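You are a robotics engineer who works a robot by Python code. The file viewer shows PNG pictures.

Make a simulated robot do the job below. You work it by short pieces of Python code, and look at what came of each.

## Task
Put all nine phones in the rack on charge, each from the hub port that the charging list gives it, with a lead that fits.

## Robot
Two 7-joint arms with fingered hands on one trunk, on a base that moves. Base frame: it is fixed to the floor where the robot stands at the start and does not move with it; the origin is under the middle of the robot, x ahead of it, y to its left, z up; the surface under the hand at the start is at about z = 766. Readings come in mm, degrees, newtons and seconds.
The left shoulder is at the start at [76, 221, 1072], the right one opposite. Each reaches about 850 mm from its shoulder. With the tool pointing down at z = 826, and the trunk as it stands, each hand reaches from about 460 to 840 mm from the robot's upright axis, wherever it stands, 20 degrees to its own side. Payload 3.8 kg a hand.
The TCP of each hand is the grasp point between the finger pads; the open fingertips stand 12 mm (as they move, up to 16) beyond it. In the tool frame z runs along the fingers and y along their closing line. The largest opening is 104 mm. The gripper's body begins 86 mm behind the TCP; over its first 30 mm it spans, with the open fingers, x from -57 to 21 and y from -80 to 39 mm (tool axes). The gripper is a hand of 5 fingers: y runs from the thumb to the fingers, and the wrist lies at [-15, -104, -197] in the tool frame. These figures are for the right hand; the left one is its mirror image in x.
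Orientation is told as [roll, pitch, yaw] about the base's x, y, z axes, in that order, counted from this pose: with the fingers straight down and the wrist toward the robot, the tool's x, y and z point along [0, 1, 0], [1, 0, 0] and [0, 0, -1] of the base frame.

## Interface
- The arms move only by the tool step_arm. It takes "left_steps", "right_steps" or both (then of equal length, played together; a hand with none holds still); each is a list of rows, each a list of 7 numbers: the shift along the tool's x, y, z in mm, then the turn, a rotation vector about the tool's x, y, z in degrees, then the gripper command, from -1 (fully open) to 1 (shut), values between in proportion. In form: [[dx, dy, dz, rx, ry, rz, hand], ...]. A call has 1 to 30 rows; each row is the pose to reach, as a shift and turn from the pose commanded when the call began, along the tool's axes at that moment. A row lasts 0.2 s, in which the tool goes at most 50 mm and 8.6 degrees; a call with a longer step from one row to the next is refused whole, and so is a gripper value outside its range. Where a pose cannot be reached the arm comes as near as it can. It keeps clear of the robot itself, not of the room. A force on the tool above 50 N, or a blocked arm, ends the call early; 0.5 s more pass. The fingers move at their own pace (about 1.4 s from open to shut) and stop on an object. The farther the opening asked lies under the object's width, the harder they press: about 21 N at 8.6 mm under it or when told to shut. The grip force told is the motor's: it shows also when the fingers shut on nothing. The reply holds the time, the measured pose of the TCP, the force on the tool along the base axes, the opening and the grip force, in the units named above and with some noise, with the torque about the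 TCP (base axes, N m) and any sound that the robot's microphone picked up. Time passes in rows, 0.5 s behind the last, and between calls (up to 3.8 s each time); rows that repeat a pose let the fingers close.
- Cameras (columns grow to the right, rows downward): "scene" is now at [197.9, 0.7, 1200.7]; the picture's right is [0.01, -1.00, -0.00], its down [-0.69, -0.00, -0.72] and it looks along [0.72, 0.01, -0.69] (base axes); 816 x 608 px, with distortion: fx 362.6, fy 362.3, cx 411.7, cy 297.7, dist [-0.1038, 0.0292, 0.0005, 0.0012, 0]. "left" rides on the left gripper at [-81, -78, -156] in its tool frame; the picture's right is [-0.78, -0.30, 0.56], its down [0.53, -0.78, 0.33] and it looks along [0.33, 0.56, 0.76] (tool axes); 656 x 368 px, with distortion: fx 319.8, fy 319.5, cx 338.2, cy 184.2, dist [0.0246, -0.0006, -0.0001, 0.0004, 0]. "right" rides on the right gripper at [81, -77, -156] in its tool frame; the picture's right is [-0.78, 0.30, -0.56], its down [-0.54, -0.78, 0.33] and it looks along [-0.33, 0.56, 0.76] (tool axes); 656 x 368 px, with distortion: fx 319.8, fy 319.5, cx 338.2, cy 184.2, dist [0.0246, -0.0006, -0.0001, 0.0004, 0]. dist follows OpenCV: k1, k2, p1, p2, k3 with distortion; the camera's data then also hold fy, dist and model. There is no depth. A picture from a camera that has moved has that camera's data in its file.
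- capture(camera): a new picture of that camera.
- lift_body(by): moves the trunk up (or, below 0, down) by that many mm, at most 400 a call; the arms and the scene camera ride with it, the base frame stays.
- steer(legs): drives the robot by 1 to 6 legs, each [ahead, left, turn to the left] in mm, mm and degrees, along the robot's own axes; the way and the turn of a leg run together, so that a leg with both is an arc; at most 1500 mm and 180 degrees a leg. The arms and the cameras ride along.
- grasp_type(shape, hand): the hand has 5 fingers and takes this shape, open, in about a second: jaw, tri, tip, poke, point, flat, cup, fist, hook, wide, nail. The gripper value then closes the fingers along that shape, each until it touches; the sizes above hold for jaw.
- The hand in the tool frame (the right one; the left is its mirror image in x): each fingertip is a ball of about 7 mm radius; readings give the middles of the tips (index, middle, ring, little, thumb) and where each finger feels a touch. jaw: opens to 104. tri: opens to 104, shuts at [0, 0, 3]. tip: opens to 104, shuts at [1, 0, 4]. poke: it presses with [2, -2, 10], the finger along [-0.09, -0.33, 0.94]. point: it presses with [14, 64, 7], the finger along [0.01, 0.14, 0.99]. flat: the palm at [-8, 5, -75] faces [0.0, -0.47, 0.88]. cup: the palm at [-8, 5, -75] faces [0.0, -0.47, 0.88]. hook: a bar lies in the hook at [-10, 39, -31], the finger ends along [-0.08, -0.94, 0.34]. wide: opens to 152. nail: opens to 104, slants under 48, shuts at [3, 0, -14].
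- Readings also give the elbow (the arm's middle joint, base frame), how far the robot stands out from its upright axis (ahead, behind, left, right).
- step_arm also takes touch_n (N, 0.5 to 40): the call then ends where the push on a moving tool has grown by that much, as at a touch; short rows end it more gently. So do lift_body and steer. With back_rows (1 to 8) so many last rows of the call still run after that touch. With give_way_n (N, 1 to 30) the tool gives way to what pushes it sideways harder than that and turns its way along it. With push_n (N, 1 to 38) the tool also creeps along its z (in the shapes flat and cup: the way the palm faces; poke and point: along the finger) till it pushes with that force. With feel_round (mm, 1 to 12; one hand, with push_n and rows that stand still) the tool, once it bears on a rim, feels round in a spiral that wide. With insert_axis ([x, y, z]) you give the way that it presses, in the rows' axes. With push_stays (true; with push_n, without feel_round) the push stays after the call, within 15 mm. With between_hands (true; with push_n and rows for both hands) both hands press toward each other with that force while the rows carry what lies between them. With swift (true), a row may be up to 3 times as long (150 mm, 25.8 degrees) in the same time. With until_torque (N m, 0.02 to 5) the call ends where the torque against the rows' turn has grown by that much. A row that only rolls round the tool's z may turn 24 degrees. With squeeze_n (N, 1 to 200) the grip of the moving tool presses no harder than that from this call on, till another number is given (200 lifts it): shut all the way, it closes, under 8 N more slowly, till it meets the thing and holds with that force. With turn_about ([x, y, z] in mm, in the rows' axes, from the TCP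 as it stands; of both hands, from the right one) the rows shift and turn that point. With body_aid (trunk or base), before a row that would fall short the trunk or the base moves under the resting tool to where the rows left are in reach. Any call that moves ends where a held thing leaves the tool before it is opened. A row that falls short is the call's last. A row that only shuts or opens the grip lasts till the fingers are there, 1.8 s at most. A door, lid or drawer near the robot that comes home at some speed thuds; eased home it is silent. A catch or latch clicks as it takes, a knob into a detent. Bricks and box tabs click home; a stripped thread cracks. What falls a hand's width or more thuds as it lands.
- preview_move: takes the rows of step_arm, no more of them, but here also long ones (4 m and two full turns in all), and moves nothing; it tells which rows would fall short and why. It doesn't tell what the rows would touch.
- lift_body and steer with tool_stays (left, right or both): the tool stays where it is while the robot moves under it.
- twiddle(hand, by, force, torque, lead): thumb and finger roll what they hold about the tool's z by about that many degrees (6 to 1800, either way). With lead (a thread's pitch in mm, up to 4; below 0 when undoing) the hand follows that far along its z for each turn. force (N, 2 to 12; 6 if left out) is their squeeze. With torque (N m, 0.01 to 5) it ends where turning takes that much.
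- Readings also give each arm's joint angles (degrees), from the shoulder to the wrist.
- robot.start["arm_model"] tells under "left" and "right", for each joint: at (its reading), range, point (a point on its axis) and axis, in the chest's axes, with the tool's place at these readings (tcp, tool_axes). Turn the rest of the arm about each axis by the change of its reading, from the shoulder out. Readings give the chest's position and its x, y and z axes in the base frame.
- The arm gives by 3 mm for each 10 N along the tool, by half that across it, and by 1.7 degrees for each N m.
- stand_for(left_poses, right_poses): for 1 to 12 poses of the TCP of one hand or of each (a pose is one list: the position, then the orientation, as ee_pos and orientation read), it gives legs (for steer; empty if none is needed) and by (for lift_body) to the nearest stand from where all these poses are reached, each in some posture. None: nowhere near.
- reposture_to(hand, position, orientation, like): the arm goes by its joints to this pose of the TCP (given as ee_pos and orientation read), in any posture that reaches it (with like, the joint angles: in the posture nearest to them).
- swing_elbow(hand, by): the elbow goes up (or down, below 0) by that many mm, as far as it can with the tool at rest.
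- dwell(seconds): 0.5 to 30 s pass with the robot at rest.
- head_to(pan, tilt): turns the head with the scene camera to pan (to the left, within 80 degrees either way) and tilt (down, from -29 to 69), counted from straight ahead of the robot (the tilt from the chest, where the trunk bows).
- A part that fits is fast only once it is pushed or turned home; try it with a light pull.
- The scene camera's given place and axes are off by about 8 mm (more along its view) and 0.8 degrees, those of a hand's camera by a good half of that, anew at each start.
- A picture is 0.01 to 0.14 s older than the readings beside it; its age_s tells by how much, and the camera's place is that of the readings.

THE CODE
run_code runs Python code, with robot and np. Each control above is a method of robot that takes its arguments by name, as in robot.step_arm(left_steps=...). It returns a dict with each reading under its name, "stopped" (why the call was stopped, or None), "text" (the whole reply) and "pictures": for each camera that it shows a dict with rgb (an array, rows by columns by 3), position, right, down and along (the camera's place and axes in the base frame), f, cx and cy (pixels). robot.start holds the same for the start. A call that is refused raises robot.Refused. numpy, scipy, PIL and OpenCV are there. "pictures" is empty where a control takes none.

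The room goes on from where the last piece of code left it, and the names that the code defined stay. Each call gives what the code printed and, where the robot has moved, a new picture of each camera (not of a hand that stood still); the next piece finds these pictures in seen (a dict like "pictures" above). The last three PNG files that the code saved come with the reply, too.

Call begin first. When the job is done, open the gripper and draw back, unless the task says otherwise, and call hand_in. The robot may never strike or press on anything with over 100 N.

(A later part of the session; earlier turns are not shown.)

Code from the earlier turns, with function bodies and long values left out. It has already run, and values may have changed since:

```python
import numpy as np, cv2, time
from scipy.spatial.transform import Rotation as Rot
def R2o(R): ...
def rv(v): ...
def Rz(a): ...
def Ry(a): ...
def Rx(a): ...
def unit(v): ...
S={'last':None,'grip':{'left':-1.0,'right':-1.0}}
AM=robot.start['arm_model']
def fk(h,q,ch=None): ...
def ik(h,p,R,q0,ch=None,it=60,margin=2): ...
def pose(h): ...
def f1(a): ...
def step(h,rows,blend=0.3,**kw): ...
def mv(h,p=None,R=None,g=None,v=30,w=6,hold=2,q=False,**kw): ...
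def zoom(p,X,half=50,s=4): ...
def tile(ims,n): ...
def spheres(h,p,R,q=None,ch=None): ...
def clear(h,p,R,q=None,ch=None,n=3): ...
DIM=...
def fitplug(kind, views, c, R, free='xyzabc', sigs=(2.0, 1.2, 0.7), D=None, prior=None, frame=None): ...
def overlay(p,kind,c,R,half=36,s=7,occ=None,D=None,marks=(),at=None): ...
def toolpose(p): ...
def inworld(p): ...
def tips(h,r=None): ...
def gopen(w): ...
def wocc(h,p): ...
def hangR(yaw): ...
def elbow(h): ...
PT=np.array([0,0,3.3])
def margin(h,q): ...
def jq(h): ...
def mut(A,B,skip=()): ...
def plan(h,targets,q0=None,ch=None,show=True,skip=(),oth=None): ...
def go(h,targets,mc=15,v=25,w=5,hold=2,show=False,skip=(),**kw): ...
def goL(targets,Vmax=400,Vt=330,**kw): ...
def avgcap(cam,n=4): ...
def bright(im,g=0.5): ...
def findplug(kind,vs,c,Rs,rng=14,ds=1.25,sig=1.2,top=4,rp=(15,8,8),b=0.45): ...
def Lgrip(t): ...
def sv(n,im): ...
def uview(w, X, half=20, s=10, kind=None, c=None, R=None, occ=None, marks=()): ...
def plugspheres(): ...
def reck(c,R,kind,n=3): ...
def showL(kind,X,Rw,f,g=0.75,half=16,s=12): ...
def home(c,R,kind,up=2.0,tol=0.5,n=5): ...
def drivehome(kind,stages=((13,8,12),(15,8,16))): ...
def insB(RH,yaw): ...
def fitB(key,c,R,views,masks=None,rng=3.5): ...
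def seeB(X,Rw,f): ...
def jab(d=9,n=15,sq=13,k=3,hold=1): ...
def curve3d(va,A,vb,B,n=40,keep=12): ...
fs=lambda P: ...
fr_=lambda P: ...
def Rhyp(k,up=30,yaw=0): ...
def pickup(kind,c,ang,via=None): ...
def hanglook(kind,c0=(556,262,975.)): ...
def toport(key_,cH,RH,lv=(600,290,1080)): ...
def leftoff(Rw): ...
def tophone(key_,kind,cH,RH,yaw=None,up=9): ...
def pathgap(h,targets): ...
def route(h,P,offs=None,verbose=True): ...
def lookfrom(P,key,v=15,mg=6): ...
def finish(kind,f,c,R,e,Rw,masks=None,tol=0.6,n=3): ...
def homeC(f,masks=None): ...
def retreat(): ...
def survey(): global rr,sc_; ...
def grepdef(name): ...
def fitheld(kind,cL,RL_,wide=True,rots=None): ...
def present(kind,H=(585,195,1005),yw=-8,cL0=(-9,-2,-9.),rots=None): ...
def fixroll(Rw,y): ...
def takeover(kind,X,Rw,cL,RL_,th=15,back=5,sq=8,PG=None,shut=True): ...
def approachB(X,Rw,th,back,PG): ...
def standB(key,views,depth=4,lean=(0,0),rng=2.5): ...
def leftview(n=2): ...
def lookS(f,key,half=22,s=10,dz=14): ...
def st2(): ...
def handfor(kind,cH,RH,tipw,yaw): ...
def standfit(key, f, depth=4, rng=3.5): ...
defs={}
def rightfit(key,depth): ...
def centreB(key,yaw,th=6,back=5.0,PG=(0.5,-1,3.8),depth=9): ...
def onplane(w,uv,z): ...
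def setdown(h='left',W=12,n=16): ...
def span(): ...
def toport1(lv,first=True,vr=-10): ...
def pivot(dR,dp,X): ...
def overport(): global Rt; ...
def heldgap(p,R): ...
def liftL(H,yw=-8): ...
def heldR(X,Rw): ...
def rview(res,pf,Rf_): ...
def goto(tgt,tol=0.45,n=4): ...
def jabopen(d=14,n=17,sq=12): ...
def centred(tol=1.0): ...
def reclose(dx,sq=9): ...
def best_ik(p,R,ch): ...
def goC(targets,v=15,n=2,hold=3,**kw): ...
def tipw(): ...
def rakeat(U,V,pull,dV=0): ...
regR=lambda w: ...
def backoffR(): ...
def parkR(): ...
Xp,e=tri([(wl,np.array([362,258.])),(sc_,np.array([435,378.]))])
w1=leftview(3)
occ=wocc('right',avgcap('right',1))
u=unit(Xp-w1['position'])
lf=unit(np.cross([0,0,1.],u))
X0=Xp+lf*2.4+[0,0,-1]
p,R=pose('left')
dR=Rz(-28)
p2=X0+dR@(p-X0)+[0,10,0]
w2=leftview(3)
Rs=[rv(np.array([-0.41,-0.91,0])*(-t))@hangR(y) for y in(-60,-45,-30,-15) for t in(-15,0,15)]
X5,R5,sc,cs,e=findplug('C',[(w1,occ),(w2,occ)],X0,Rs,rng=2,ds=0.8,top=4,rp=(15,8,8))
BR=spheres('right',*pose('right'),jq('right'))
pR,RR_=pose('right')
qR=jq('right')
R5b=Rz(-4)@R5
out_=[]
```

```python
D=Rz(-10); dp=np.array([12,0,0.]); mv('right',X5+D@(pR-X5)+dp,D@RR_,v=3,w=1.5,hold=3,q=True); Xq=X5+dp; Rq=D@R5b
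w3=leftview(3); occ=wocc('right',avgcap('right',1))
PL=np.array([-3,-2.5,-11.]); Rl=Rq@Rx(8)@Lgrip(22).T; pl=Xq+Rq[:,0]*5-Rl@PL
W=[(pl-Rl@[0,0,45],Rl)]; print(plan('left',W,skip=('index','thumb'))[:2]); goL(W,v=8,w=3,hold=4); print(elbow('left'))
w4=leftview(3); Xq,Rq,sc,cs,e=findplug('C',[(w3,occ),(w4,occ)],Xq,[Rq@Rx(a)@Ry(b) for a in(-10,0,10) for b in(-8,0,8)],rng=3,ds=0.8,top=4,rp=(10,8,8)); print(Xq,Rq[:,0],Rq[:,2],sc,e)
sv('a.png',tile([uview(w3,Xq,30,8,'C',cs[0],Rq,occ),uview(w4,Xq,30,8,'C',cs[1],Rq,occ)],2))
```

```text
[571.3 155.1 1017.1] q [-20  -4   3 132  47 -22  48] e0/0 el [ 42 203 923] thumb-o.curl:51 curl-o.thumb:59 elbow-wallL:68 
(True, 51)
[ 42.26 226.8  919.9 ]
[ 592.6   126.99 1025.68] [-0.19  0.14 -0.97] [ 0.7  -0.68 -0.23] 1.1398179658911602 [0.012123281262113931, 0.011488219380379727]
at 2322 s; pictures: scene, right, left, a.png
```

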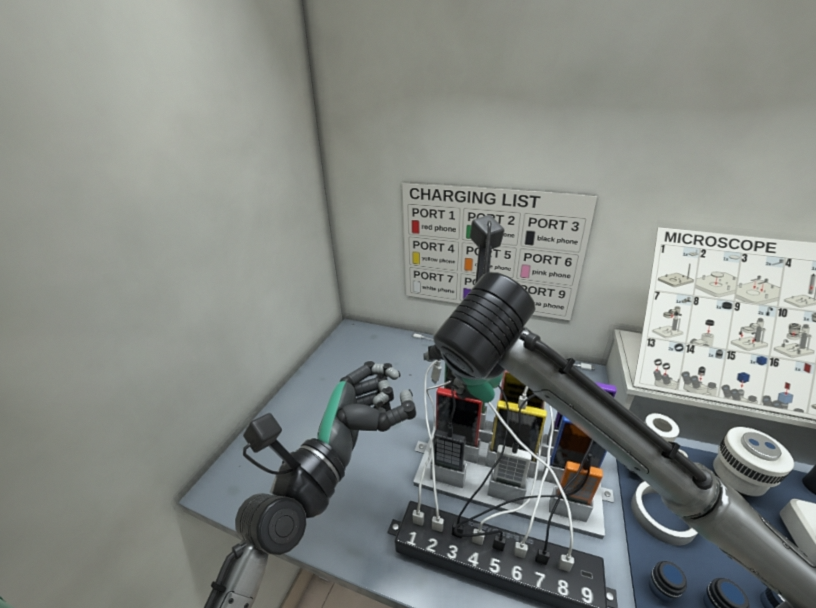

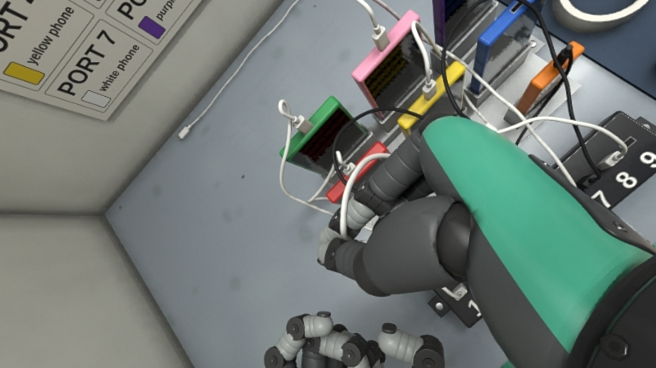

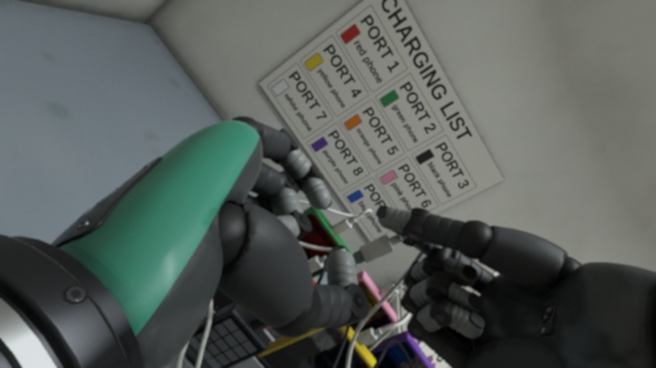

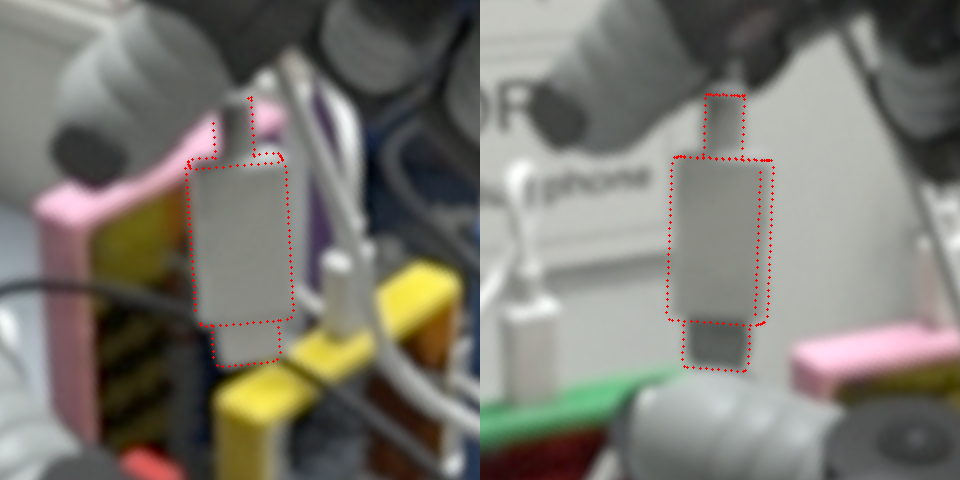

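```python
import time
st2()
for n in ['st2','Lgrip','present','takeover','leftoff','liftL','goL','go','rel']:
    try:
        import inspect
        print(n, defs[n][0] if n in defs else None)
    except Exception as ex: print(n,ex)
print(Xq,Rq)
print(type(defs['present'][1]), len(defs['present'][1]))
```

```text
R tips [2.4 -1.6 2.0] [-0.8 -9.2 3.1] None gf 3.1 F [-0.1 0.3 0.0] L None [0.0 0.3 -0.0]
st2 /workdir/runs/start0/lib48.py
Lgrip /workdir/runs/start0/lib28.py
present /workdir/runs/start0/lib46.py
takeover /workdir/runs/start0/lib47.py
leftoff /workdir/runs/start0/lib44.py
liftL None
goL /workdir/runs/start0/lib21.py
go /workdir/runs/start0/lib14.py
rel /workdir/runs/start0/lib4.py
[ 592.6   126.99 1025.68] [[-0.19  0.69  0.7 ]
 [ 0.14  0.72 -0.68]
 [-0.97 -0.03 -0.23]]
<class 'str'> 495
at 2322 s; pictures: none, as the robot has not moved
```

```python
def src(*ns):
    for n in ns:
        if n in defs: print(defs[n][1]); print()
        else: print('--',n,'not in defs', n in globals())
src('st2','Lgrip','present','takeover','leftoff','goL','go','rel')
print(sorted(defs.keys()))
```

```text
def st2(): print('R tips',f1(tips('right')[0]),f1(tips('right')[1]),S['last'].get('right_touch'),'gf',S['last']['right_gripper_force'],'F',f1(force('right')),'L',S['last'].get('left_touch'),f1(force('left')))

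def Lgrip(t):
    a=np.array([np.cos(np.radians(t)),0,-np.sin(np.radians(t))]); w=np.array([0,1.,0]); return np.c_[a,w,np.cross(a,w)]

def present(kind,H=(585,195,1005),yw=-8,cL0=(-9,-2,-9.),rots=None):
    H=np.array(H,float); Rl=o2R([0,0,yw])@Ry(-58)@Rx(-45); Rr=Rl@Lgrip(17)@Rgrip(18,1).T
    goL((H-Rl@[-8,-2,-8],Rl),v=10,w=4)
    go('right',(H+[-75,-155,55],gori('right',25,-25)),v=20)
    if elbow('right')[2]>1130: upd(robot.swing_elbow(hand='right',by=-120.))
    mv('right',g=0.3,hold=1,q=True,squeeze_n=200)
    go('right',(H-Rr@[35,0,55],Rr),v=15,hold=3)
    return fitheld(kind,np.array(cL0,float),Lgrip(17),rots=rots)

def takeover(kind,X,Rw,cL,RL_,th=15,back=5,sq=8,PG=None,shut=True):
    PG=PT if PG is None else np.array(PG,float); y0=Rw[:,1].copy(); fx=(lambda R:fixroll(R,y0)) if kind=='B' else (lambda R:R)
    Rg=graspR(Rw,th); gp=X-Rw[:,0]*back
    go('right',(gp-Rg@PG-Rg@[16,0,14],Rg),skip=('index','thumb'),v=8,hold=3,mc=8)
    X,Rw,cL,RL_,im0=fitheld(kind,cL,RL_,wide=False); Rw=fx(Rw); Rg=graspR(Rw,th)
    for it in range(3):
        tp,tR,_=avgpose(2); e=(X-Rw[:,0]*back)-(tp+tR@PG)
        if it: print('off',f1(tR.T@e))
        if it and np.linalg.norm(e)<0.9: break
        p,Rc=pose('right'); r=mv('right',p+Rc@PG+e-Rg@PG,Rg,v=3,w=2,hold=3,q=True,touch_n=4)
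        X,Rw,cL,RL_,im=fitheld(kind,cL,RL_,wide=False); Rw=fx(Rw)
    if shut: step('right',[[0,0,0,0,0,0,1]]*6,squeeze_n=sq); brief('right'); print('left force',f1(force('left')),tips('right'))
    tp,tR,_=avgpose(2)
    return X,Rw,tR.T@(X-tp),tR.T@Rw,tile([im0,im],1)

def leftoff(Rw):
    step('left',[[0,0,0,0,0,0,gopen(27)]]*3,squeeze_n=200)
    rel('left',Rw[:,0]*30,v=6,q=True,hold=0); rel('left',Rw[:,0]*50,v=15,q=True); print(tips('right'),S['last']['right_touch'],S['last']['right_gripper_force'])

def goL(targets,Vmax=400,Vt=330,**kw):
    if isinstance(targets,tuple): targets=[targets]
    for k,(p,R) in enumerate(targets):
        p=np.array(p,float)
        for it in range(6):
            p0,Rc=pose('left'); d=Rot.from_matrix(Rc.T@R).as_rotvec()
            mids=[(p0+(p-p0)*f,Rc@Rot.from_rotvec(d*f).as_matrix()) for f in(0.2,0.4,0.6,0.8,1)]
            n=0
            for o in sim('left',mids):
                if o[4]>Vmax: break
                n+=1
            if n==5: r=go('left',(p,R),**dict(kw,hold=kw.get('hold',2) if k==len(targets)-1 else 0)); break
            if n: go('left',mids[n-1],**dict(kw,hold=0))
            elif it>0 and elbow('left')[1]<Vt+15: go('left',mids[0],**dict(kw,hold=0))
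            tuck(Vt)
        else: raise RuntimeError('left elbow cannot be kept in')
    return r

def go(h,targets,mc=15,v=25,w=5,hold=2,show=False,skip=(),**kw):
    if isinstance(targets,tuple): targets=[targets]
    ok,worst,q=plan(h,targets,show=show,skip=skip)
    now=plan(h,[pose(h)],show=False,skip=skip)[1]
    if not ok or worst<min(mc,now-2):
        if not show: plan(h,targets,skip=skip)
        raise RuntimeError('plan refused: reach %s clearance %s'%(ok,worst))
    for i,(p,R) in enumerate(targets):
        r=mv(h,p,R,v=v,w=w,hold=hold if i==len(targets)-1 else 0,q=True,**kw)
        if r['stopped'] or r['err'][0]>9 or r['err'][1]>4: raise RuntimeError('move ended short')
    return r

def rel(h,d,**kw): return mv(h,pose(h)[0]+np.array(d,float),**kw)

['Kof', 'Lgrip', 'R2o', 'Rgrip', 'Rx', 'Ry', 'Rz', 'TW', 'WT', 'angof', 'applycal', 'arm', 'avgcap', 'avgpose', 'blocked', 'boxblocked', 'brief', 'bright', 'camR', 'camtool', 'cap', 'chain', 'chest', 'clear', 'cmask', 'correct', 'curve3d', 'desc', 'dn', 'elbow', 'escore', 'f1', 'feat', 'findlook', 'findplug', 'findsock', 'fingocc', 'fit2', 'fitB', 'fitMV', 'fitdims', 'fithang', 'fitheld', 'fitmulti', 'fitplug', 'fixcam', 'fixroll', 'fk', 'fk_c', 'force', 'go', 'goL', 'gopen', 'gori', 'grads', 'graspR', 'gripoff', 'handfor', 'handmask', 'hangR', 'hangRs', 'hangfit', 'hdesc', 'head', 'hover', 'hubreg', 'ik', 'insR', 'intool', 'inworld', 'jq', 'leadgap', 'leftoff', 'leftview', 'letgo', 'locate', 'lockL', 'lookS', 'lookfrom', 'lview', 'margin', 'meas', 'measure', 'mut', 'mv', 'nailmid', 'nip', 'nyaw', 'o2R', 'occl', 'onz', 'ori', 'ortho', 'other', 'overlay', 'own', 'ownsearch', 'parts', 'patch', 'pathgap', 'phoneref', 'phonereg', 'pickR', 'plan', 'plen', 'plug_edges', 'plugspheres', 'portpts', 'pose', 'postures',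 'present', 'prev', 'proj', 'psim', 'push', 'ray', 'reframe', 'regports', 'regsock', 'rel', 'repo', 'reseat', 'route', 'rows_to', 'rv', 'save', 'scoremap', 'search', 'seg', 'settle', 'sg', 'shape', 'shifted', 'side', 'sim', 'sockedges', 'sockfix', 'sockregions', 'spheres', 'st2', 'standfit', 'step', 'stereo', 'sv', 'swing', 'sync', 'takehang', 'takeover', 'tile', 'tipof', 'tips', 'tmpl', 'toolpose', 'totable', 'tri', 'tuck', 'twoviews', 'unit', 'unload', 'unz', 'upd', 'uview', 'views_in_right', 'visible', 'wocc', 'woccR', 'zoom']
at 2322 s; pictures: none, as the robot has not moved
```

```python
src('mv','step','plan','tips','fithang','hangfit','fitheld','lview','leftview','takehang','avgpose','cap','avgcap','Rgrip','graspR','gopen','zoom','overlay')
print(pose('left'),pose('right'))
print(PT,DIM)
```

```text
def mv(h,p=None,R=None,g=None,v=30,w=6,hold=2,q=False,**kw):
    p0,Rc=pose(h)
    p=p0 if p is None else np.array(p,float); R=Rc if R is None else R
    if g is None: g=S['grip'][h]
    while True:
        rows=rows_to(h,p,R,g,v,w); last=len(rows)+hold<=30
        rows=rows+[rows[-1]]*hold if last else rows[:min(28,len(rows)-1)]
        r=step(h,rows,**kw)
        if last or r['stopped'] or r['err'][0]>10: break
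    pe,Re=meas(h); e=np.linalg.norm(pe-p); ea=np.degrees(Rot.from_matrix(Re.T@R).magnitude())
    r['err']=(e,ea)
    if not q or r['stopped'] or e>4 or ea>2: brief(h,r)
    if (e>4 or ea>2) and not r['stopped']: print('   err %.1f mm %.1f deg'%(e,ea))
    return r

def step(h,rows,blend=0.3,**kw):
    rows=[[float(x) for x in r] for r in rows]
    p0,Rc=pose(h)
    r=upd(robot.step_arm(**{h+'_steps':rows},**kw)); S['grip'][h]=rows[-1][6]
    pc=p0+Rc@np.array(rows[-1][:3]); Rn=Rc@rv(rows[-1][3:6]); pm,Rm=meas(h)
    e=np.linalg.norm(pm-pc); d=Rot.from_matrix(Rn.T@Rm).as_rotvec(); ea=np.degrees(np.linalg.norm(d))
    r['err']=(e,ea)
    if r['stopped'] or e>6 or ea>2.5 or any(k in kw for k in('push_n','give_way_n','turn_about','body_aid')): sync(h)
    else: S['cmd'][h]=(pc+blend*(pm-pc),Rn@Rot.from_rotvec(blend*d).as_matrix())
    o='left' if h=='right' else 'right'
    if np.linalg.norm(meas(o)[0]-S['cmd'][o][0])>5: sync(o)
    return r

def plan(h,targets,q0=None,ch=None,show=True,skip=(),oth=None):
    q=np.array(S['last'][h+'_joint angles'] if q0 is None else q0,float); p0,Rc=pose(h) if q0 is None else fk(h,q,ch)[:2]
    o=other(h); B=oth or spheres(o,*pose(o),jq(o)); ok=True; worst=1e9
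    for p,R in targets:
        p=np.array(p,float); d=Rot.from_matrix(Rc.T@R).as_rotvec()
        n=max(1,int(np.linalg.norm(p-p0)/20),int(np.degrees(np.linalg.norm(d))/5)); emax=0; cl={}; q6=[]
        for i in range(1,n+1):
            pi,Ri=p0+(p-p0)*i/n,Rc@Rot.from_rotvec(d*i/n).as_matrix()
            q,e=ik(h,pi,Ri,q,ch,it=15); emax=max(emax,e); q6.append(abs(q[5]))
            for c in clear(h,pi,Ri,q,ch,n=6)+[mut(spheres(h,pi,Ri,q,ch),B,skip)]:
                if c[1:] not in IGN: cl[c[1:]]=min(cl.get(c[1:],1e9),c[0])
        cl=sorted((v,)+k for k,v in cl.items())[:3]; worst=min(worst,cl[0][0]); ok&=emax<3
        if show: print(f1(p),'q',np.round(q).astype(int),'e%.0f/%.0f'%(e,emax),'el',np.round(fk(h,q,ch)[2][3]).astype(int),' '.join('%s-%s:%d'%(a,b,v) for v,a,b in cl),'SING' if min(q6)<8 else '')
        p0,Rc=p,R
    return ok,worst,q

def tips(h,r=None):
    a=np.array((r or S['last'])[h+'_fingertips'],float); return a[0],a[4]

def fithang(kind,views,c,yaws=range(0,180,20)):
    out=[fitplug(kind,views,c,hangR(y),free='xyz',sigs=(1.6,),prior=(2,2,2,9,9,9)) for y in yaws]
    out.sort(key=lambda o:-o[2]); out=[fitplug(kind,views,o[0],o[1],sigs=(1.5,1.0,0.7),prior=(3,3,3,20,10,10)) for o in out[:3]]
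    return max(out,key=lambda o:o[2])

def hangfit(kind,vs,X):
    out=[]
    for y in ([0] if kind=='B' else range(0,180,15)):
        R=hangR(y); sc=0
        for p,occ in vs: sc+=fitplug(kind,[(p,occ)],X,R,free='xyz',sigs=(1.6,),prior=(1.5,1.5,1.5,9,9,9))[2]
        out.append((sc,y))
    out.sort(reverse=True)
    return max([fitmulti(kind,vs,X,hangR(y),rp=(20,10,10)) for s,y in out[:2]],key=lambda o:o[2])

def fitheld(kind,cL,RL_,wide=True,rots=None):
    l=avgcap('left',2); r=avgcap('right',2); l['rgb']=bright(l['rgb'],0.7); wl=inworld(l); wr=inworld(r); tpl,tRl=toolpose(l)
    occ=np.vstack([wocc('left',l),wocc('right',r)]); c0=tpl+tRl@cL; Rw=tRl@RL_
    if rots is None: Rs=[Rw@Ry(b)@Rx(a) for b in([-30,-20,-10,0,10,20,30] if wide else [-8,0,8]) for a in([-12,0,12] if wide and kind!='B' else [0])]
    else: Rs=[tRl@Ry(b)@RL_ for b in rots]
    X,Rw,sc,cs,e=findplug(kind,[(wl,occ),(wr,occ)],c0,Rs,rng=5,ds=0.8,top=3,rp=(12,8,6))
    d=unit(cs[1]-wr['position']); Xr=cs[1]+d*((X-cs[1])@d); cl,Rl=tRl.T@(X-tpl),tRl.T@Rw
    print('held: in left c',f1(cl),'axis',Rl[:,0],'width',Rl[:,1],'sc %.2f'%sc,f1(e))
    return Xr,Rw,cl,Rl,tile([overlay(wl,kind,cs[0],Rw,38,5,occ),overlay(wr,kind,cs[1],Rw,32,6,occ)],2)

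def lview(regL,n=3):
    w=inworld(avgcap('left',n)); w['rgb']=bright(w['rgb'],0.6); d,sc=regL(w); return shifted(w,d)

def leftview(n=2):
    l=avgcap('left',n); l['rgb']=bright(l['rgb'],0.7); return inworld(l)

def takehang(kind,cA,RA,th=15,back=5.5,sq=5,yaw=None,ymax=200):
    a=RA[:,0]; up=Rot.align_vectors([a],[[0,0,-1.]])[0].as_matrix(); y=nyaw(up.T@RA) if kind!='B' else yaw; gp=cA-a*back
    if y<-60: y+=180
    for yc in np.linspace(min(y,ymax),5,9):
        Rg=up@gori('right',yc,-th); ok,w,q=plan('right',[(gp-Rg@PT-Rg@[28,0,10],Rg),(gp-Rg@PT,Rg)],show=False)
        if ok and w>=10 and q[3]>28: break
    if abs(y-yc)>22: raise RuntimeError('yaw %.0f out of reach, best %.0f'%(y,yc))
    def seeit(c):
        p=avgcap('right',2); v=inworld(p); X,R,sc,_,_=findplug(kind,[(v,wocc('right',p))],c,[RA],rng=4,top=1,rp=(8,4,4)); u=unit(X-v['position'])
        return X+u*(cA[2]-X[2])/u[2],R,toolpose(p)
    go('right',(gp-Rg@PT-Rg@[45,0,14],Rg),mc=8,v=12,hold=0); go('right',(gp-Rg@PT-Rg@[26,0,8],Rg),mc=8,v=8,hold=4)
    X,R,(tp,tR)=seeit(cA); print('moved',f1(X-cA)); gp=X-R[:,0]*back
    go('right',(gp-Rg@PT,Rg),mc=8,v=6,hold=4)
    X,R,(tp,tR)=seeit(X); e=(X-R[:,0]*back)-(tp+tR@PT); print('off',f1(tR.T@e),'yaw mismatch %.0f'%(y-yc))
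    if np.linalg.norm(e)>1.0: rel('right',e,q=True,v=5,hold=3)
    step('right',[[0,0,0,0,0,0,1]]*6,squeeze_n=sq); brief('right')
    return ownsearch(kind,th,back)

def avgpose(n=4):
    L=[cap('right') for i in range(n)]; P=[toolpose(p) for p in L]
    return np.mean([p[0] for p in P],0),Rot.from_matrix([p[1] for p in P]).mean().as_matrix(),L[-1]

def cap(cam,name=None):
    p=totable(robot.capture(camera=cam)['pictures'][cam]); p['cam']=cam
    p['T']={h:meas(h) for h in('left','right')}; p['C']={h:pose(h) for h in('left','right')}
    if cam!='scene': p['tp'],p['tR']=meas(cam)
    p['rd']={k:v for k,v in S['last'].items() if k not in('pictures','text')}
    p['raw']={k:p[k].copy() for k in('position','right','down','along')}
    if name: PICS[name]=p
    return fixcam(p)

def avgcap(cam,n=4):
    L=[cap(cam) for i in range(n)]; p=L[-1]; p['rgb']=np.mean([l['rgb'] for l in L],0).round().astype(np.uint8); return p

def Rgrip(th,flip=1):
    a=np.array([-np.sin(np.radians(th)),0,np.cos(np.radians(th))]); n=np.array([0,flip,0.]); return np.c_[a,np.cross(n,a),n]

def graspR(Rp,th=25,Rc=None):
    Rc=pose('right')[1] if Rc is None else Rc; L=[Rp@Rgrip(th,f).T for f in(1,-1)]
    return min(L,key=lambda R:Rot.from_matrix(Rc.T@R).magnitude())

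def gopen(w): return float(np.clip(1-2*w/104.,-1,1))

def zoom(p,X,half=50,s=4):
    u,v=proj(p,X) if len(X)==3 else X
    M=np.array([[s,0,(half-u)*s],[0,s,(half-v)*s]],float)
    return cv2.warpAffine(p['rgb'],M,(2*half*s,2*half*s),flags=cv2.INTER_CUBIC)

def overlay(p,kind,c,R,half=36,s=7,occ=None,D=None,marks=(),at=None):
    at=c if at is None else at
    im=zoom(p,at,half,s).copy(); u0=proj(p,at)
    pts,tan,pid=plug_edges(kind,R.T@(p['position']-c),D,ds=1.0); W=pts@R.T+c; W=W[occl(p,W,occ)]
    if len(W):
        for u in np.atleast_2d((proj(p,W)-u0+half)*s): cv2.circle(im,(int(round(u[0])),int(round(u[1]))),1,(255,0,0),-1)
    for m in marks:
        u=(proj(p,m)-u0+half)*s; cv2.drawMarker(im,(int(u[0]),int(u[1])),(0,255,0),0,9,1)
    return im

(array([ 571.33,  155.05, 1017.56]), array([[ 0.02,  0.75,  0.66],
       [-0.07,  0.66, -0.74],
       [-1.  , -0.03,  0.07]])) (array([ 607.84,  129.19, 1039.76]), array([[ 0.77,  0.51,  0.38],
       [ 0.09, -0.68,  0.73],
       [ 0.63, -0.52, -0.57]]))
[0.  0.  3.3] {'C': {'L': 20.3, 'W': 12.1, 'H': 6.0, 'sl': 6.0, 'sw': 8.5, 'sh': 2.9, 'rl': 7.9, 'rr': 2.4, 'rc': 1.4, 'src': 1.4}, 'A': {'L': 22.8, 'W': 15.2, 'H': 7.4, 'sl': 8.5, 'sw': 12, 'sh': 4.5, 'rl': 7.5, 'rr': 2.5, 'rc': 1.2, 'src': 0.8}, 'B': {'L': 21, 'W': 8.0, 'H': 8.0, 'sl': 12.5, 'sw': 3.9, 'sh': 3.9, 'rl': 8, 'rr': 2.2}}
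at 2322 s; pictures: none, as the robot has not moved
```

```python
def refit(X,Rw,rs=None,rng=4):
    l=avgcap('left',2); r=avgcap('right',2); l['rgb']=bright(l['rgb'],0.7); wl=inworld(l); wr=inworld(r)
    occ=np.vstack([wocc('left',l),wocc('right',r)])
    Rs=[Rw] if rs is None else rs
    X2,R2,sc,cs,e=findplug('C',[(wl,occ),(wr,occ)],X,Rs,rng=rng,ds=0.8,top=3,rp=(12,8,6))
    print('fit',f1(X2),'axis',R2[:,0],'normal',R2[:,2],'sc %.2f'%sc,f1(e))
    return X2,R2,cs,tile([overlay(wl,'C',cs[0],R2,45,5,occ),overlay(wr,'C',cs[1],R2,45,5,occ)],2),(wl,wr)
X2,R2,cs,im,ws=refit(Xq,Rq,[Rq@Rx(a) for a in (-15,0,15)])
sv('a.png',im)
sv('b.png',tile([ws[0]['rgb'],ws[1]['rgb']],1))
```

```text
fit [598.9 122.2 1023.1] axis [-0.11  0.09 -0.99] normal [ 0.73 -0.66 -0.14] sc 1.07 [2.0 2.2]
at 2322 s; pictures: a.png, b.png
```

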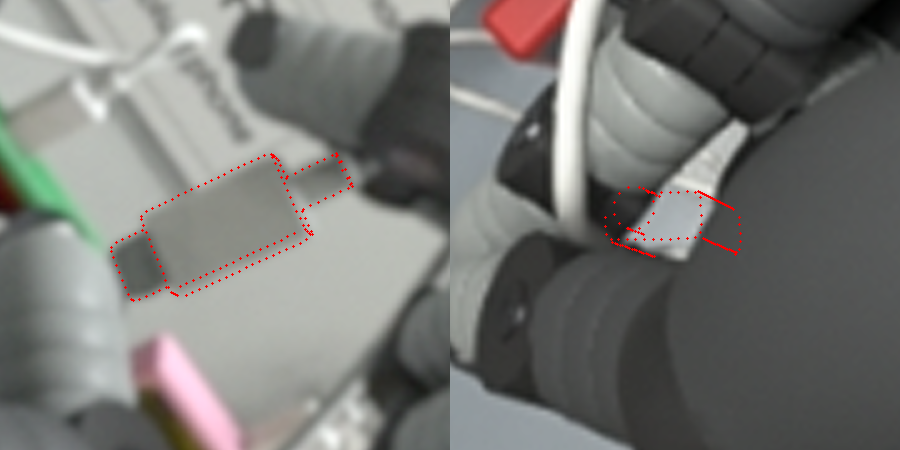

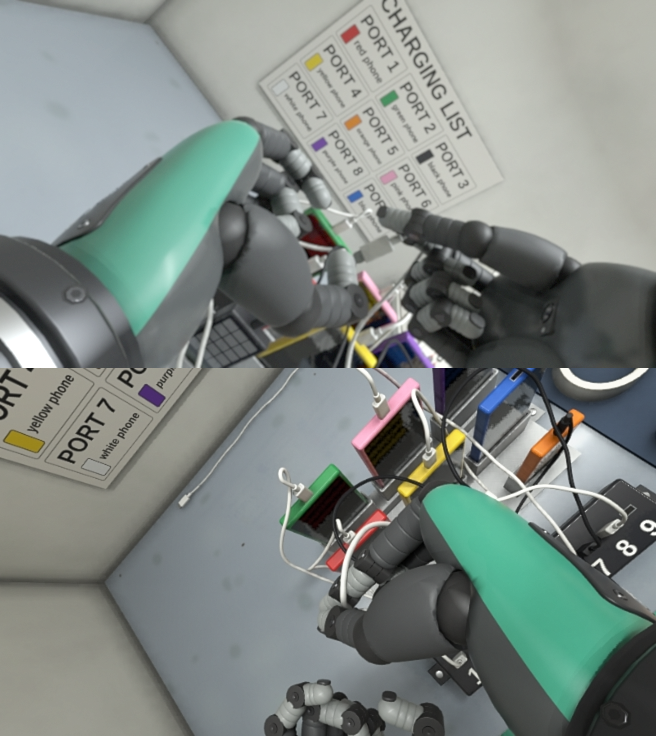

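```python
wl,wr=ws
sc_=inworld(avgcap('scene',3)) if False else avgcap('scene',3)
occ=None
ims=[overlay(wl,'C',Xq,Rq,40,5),overlay(wr,'C',Xq,Rq,40,5),overlay(sc_,'C',Xq,Rq,25,8),overlay(wl,'C',X2,R2,40,5),overlay(wr,'C',X2,R2,40,5),overlay(sc_,'C',X2,R2,25,8)]
sv('a.png',tile(ims,3)); sv('b.png',sc_['rgb'])
src('inworld','findplug')
```

```text
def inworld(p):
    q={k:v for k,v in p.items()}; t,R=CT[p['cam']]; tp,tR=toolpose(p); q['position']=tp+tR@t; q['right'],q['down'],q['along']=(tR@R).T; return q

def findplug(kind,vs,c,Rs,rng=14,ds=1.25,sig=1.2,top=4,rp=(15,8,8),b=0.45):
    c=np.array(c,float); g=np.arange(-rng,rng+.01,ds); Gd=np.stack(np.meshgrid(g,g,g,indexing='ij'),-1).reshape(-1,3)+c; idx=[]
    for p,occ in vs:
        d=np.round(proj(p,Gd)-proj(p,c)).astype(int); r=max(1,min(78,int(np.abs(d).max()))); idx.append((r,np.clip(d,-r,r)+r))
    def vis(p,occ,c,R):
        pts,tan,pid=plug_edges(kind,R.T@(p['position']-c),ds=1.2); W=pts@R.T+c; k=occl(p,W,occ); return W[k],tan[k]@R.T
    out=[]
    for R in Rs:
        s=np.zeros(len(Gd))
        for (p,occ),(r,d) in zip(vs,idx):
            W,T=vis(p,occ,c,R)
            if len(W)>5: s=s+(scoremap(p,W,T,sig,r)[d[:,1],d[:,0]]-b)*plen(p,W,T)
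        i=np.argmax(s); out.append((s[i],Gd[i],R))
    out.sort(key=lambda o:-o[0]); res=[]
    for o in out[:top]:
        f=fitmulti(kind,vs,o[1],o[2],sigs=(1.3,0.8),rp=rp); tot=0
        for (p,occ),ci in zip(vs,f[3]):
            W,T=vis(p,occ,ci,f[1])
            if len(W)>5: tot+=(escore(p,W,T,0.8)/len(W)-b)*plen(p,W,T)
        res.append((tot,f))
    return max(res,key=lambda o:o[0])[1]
at 2322 s; pictures: a.png, b.png
```

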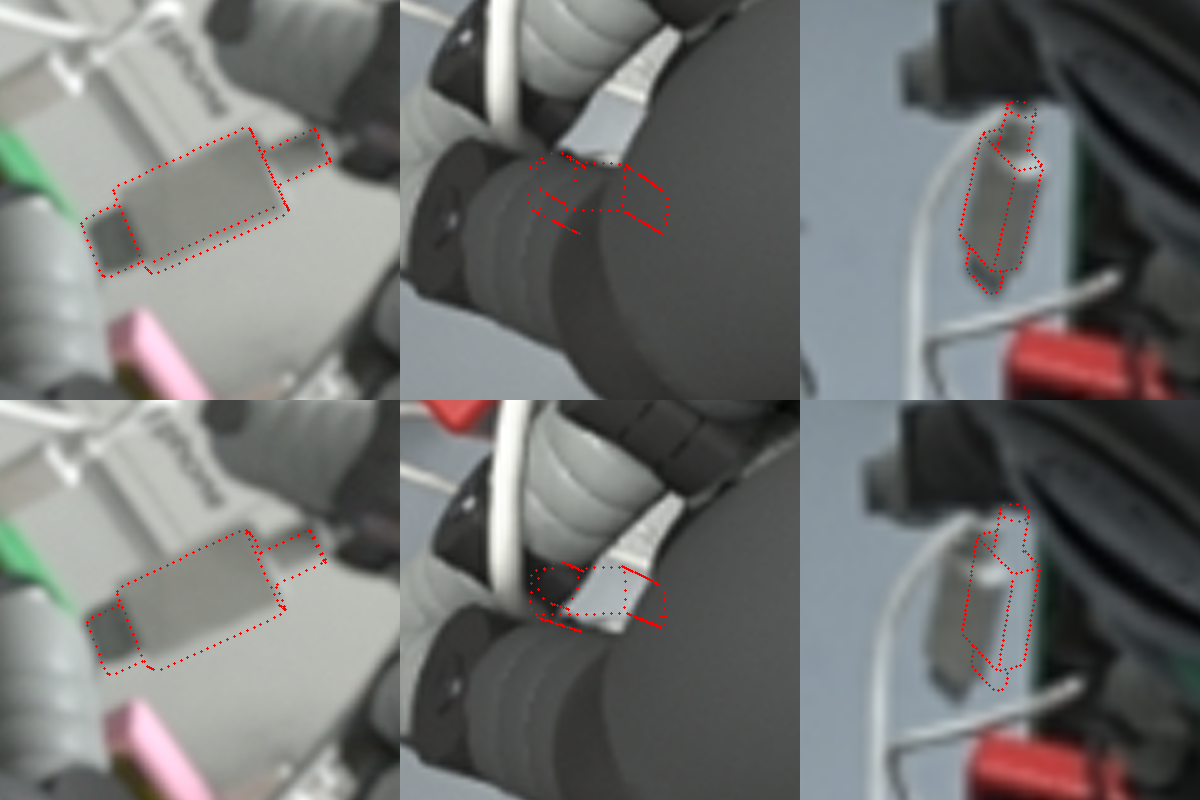

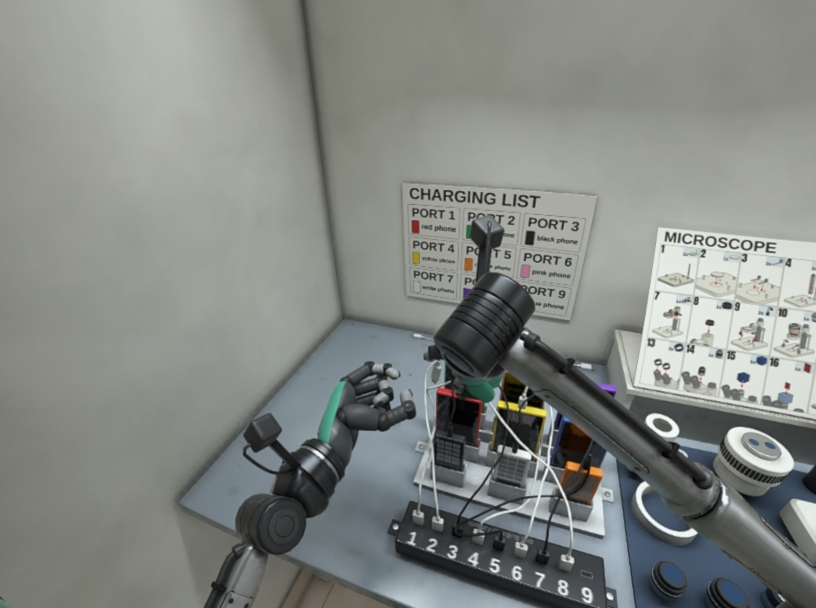

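```python
PL=np.array([-3,-2.5,-11.]); Rl=pose('left')[1]
print('plug in left axes',(Rl.T@Rq))
pl=Xq+Rq[:,0]*5-Rl@PL
print(f1(pl), f1(Rl.T@(pl-pose('left')[0])), tips('left'))
plan('left',[(pl-Rl[:,2]*18,Rl),(pl,Rl)],skip=('index','thumb'))
plan('left',[(pl-Rl[:,2]*18,Rl),(pl,Rl)])
```

```text
plug in left axes [[ 0.96 -0.    0.29]
 [-0.02  1.    0.08]
 [-0.29 -0.08  0.95]]
[600.9 120.9 1018.5] [2.1 -0.6 45.1] (array([ -2.6,  21.7, -13.8]), array([ -1.6, -23.1, -15.1]))
[588.9 134.3 1017.3] q [-16  -3   0 129  37 -21  56] e0/0 el [ 60 201 918] thumb-o.curl:29 curl-pl_black:92 index-pl_red:93 
[600.9 120.9 1018.5] q [-14  -6  -2 127  34 -22  55] e0/0 el [ 72 186 916] thumb-o.curl:18 curl-pl_black:79 index-pl_red:81 
[588.9 134.3 1017.3] q [-16  -3   0 129  37 -21  56] e0/0 el [ 60 201 918] thumb-o.curl:29 curl-pl_black:92 index-pl_red:93 
[600.9 120.9 1018.5] q [-14  -6  -2 127  34 -22  55] e0/0 el [ 72 186 916] thumb-o.curl:18 curl-pl_black:79 index-pl_red:81
at 2322 s; pictures: none, as the robot has not moved
```

```python
go('left',(pl-Rl[:,2]*18,Rl),v=5,hold=2,touch_n=3)
def lsee(X,Rw,h=45):
    l=avgcap('left',2); l['rgb']=bright(l['rgb'],0.7); wl=inworld(l); s=avgcap('scene',2)
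    occ=np.vstack([wocc('left',l)])
    X2,R2,sc,cs,e=findplug('C',[(wl,occ),(s,occ)],X,[Rw],rng=3,ds=0.8,top=2,rp=(8,6,4))
    print('fit',f1(X2),'d',f1(X2-X),'axis',R2[:,0],'normal',R2[:,2],'sc %.2f'%sc,f1(e))
    tp,tR=toolpose(l); print(' in left',f1(tR.T@(X2-tp)), tips('left'))
    return X2,R2,tile([overlay(wl,'C',cs[0],R2,h,5,occ),overlay(s,'C',cs[1],R2,25,9,occ)],2)
X2,R2,im=lsee(Xq,Rq); sv('a.png',im); st2()
```

```text
fit [592.5 126.8 1026.9] d [-0.1 -0.2 1.2] axis [-0.24  0.14 -0.96] normal [ 0.86 -0.42 -0.28] sc 1.20 [1.2 0.5]
 in left [-9.4 -3.7 9.1] (array([ -2.6,  21.7, -13.8]), array([ -1.6, -23.1, -15.1]))
R tips [2.4 -1.6 2.0] [-0.8 -9.2 3.1] None gf 3.7 F [0.3 0.2 0.2] L None [-0.1 0.8 -0.4]
at 2324 s; pictures: scene, left, a.png
```

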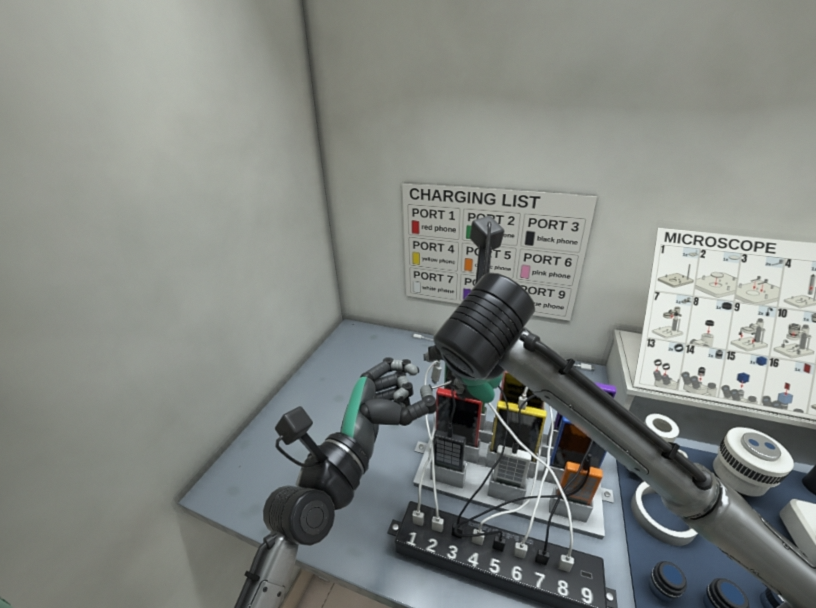

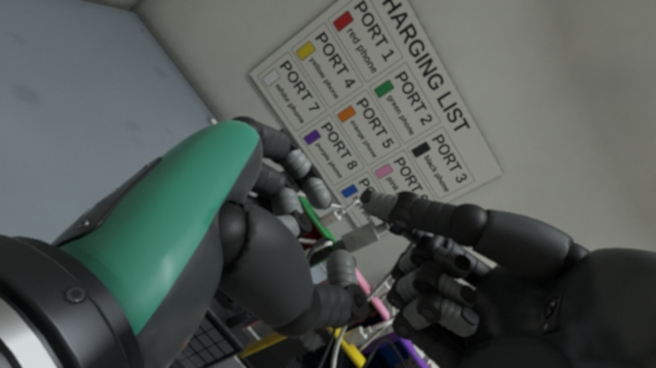

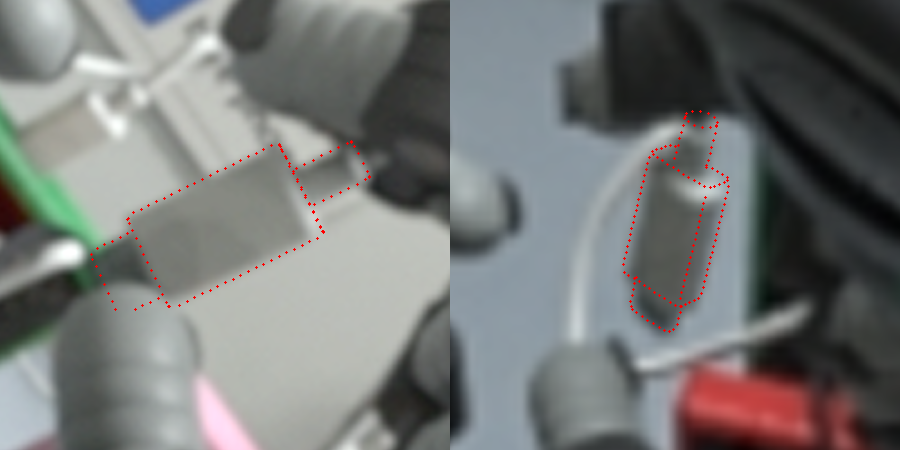

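```python
l=avgcap('left',4); l['rgb']=bright(l['rgb'],0.7); wl2=inworld(l); s2=avgcap('scene',5)
occ=wocc('left',l)
ims=[]
for a in (-30,-20,-10,0,10,20,30):
    R_=Rq@Rx(a); o=[]
    for w in (wl,wl2,s2):
        f=fitplug('C',[(w,occ if w is wl2 else None)],Xq,R_,free='xyz',sigs=(1.2,0.8),prior=(2,2,2,9,9,9)); o.append(f[2])
    print(a,R_[:,2],np.round(o,2))
    if a in(-20,0,20): ims.append(overlay(s2,'C',f[0],R_,20,10))
ims.append(zoom(s2,Xq,20,10))
sv('a.png',tile(ims,4))
```

```text
-30 [ 0.95 -0.23 -0.22] [1.09 1.05 1.37]
-20 [ 0.89 -0.39 -0.23] [1.1  1.08 1.39]
-10 [ 0.81 -0.54 -0.23] [1.1  1.07 1.38]
0 [ 0.7  -0.68 -0.23] [1.05 1.02 1.37]
10 [ 0.57 -0.79 -0.22] [1.   0.95 1.32]
20 [ 0.42 -0.88 -0.21] [0.98 0.96 1.27]
30 [ 0.26 -0.95 -0.18] [0.99 0.97 1.25]
at 2324 s; pictures: a.png
```

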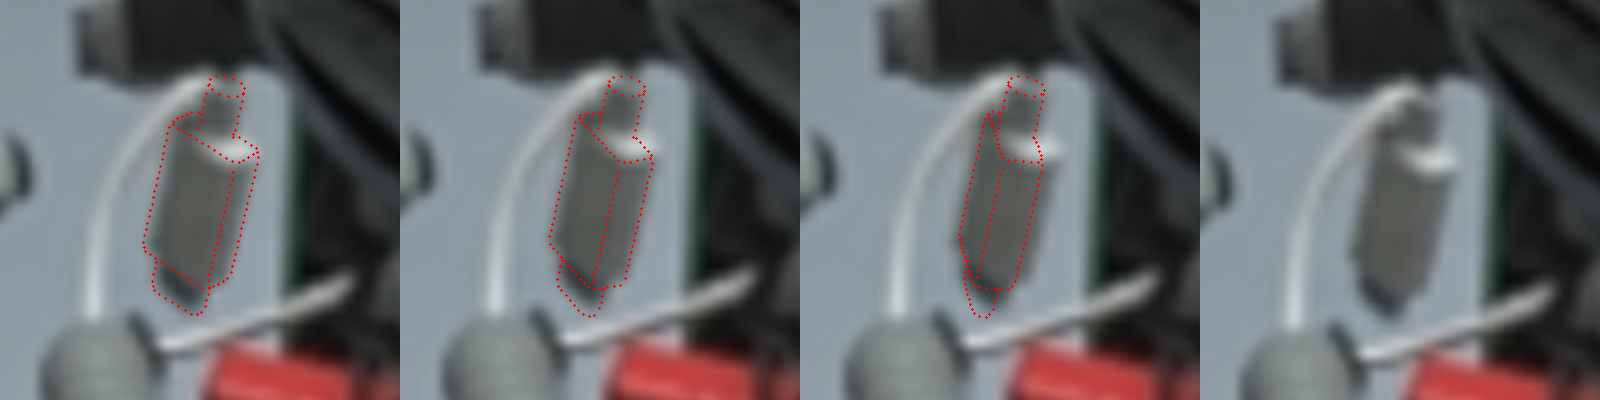

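```python
Rq2=Rq@Rx(-9); Xq2=np.array([592.5,126.9,1026.2])
Rl=Rq2@Lgrip(19).T; pl=Xq2+Rq2[:,0]*5-Rl@PL
print(Rot.from_matrix(pose('left')[1].T@Rl).as_rotvec(degrees=True))
plan('left',[(pl-Rl[:,2]*18,Rl),(pl,Rl)])
go('left',(pl-Rl[:,2]*18,Rl),v=5,w=3,hold=1,touch_n=3)
go('left',(pl,Rl),v=3,hold=3,touch_n=3,mc=8)
X2,R2,im=lsee(Xq2,Rq2); sv('a.png',im); st2()
```

```text
[-13.18  -1.78   3.18]
[587.5 133.5 1017.7] q [-21 -20  -5 129  21 -10  53] e0/0 el [ 44 119 941] thumb-o.curl:24 curl-pl_black:90 index-pl_red:96 
[602.2 123.2 1019.4] q [-18 -21  -5 126  16 -10  56] e0/0 el [ 59 112 939] thumb-o.curl:15 curl-pl_black:77 index-pl_red:87 
fit [589.2 125.8 1027.6] d [-3.3 -1.1 1.4] axis [-0.13  0.12 -0.99] normal [ 0.97 -0.21 -0.15] sc 1.33 [0.5 0.2]
 in left [-10.1 -4.2 -11.5] (array([ -2.6,  21.7, -13.8]), array([ -1.6, -23.1, -15.1]))
R tips [2.4 -1.6 2.0] [-0.8 -9.2 3.1] None gf 4.1 F [-0.2 -0.1 -0.1] L None [0.3 0.2 0.1]
at 2329 s; pictures: scene, left, a.png
```

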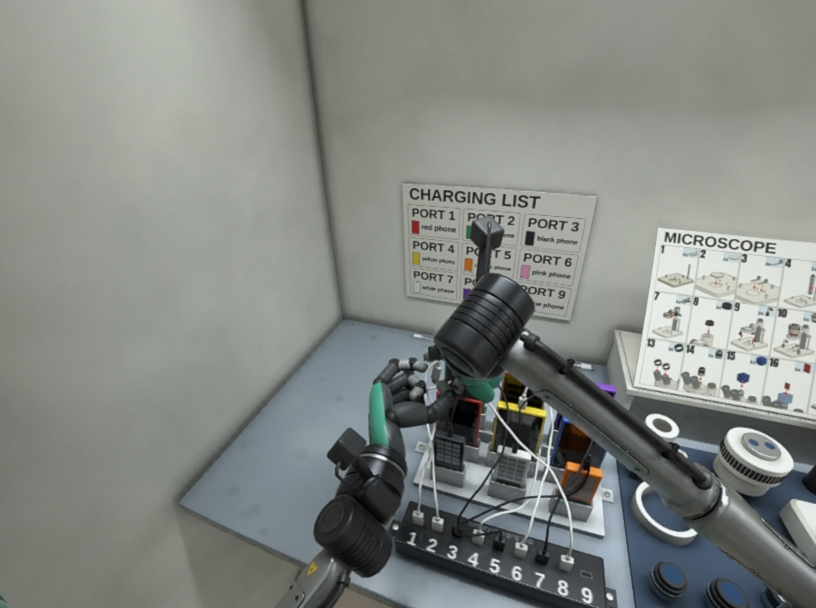

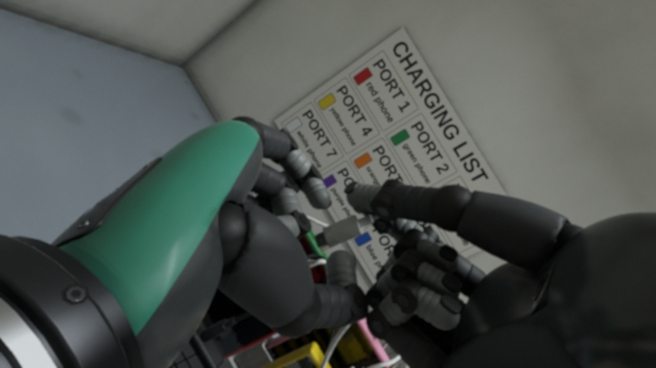

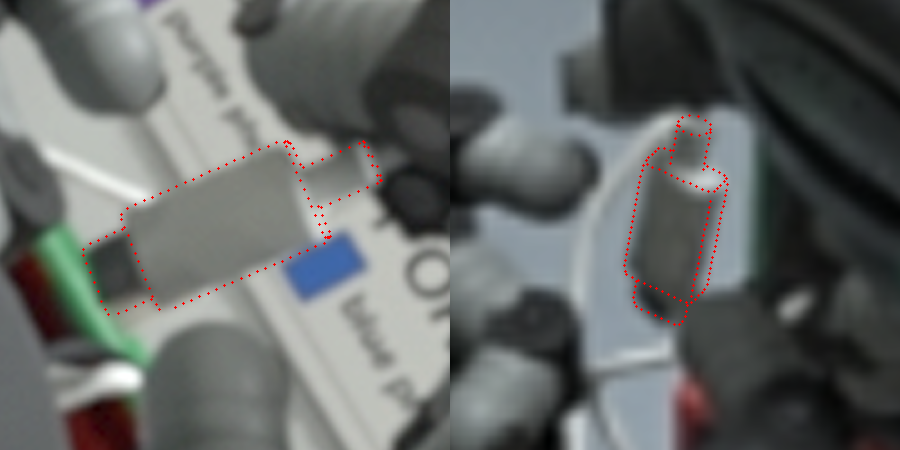

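```python
p,Rc=pose('left'); mv('left',p+Rc@[-1.5,-0.5,-0.5],v=3,hold=2,q=True)
step('left',[[0,0,0,0,0,0,gopen(20)]]*3,squeeze_n=5)
X2,R2,im0=lsee(Xq2,Rq2)
step('left',[[0,0,0,0,0,0,1]]*6,squeeze_n=5); st2(); print(tips('left'),S['last']['left_gripper_force'])
X2,R2,im=lsee(X2,Rq2); sv('a.png',tile([im0,im],1))
```

```text
fit [592.1 126.7 1027.2] d [-0.4 -0.2 1.0] axis [-0.22  0.13 -0.97] normal [ 0.84 -0.47 -0.26] sc 1.19 [0.5 0.2]
 in left [-7.0 -2.3 -8.2] (array([ -2.6,  17.3, -13.2]), array([ -2.3, -18.4, -15.6]))
R tips [2.4 -1.6 2.0] [-0.8 -9.2 3.1] None gf 3.8 F [-0.1 -0.1 0.0] L [[0.1, 4.4, -8.1], None, None, None, [-0.1, -8.0, -8.1]] [-0.3 0.1 0.1]
(array([ -3.9,   9.6, -14.1]), array([ -3. , -12.8, -14.9])) 4.5
fit [593.1 127.5 1027.9] d [1.0 0.7 0.7] axis [-0.13  0.11 -0.98] normal [ 0.86 -0.48 -0.17] sc 1.18 [1.8 0.8]
 in left [-7.7 -1.0 -7.7] (array([ -3.9,   9.6, -14.1]), array([ -3. , -12.8, -14.9]))
at 2333 s; pictures: scene, left, a.png
```

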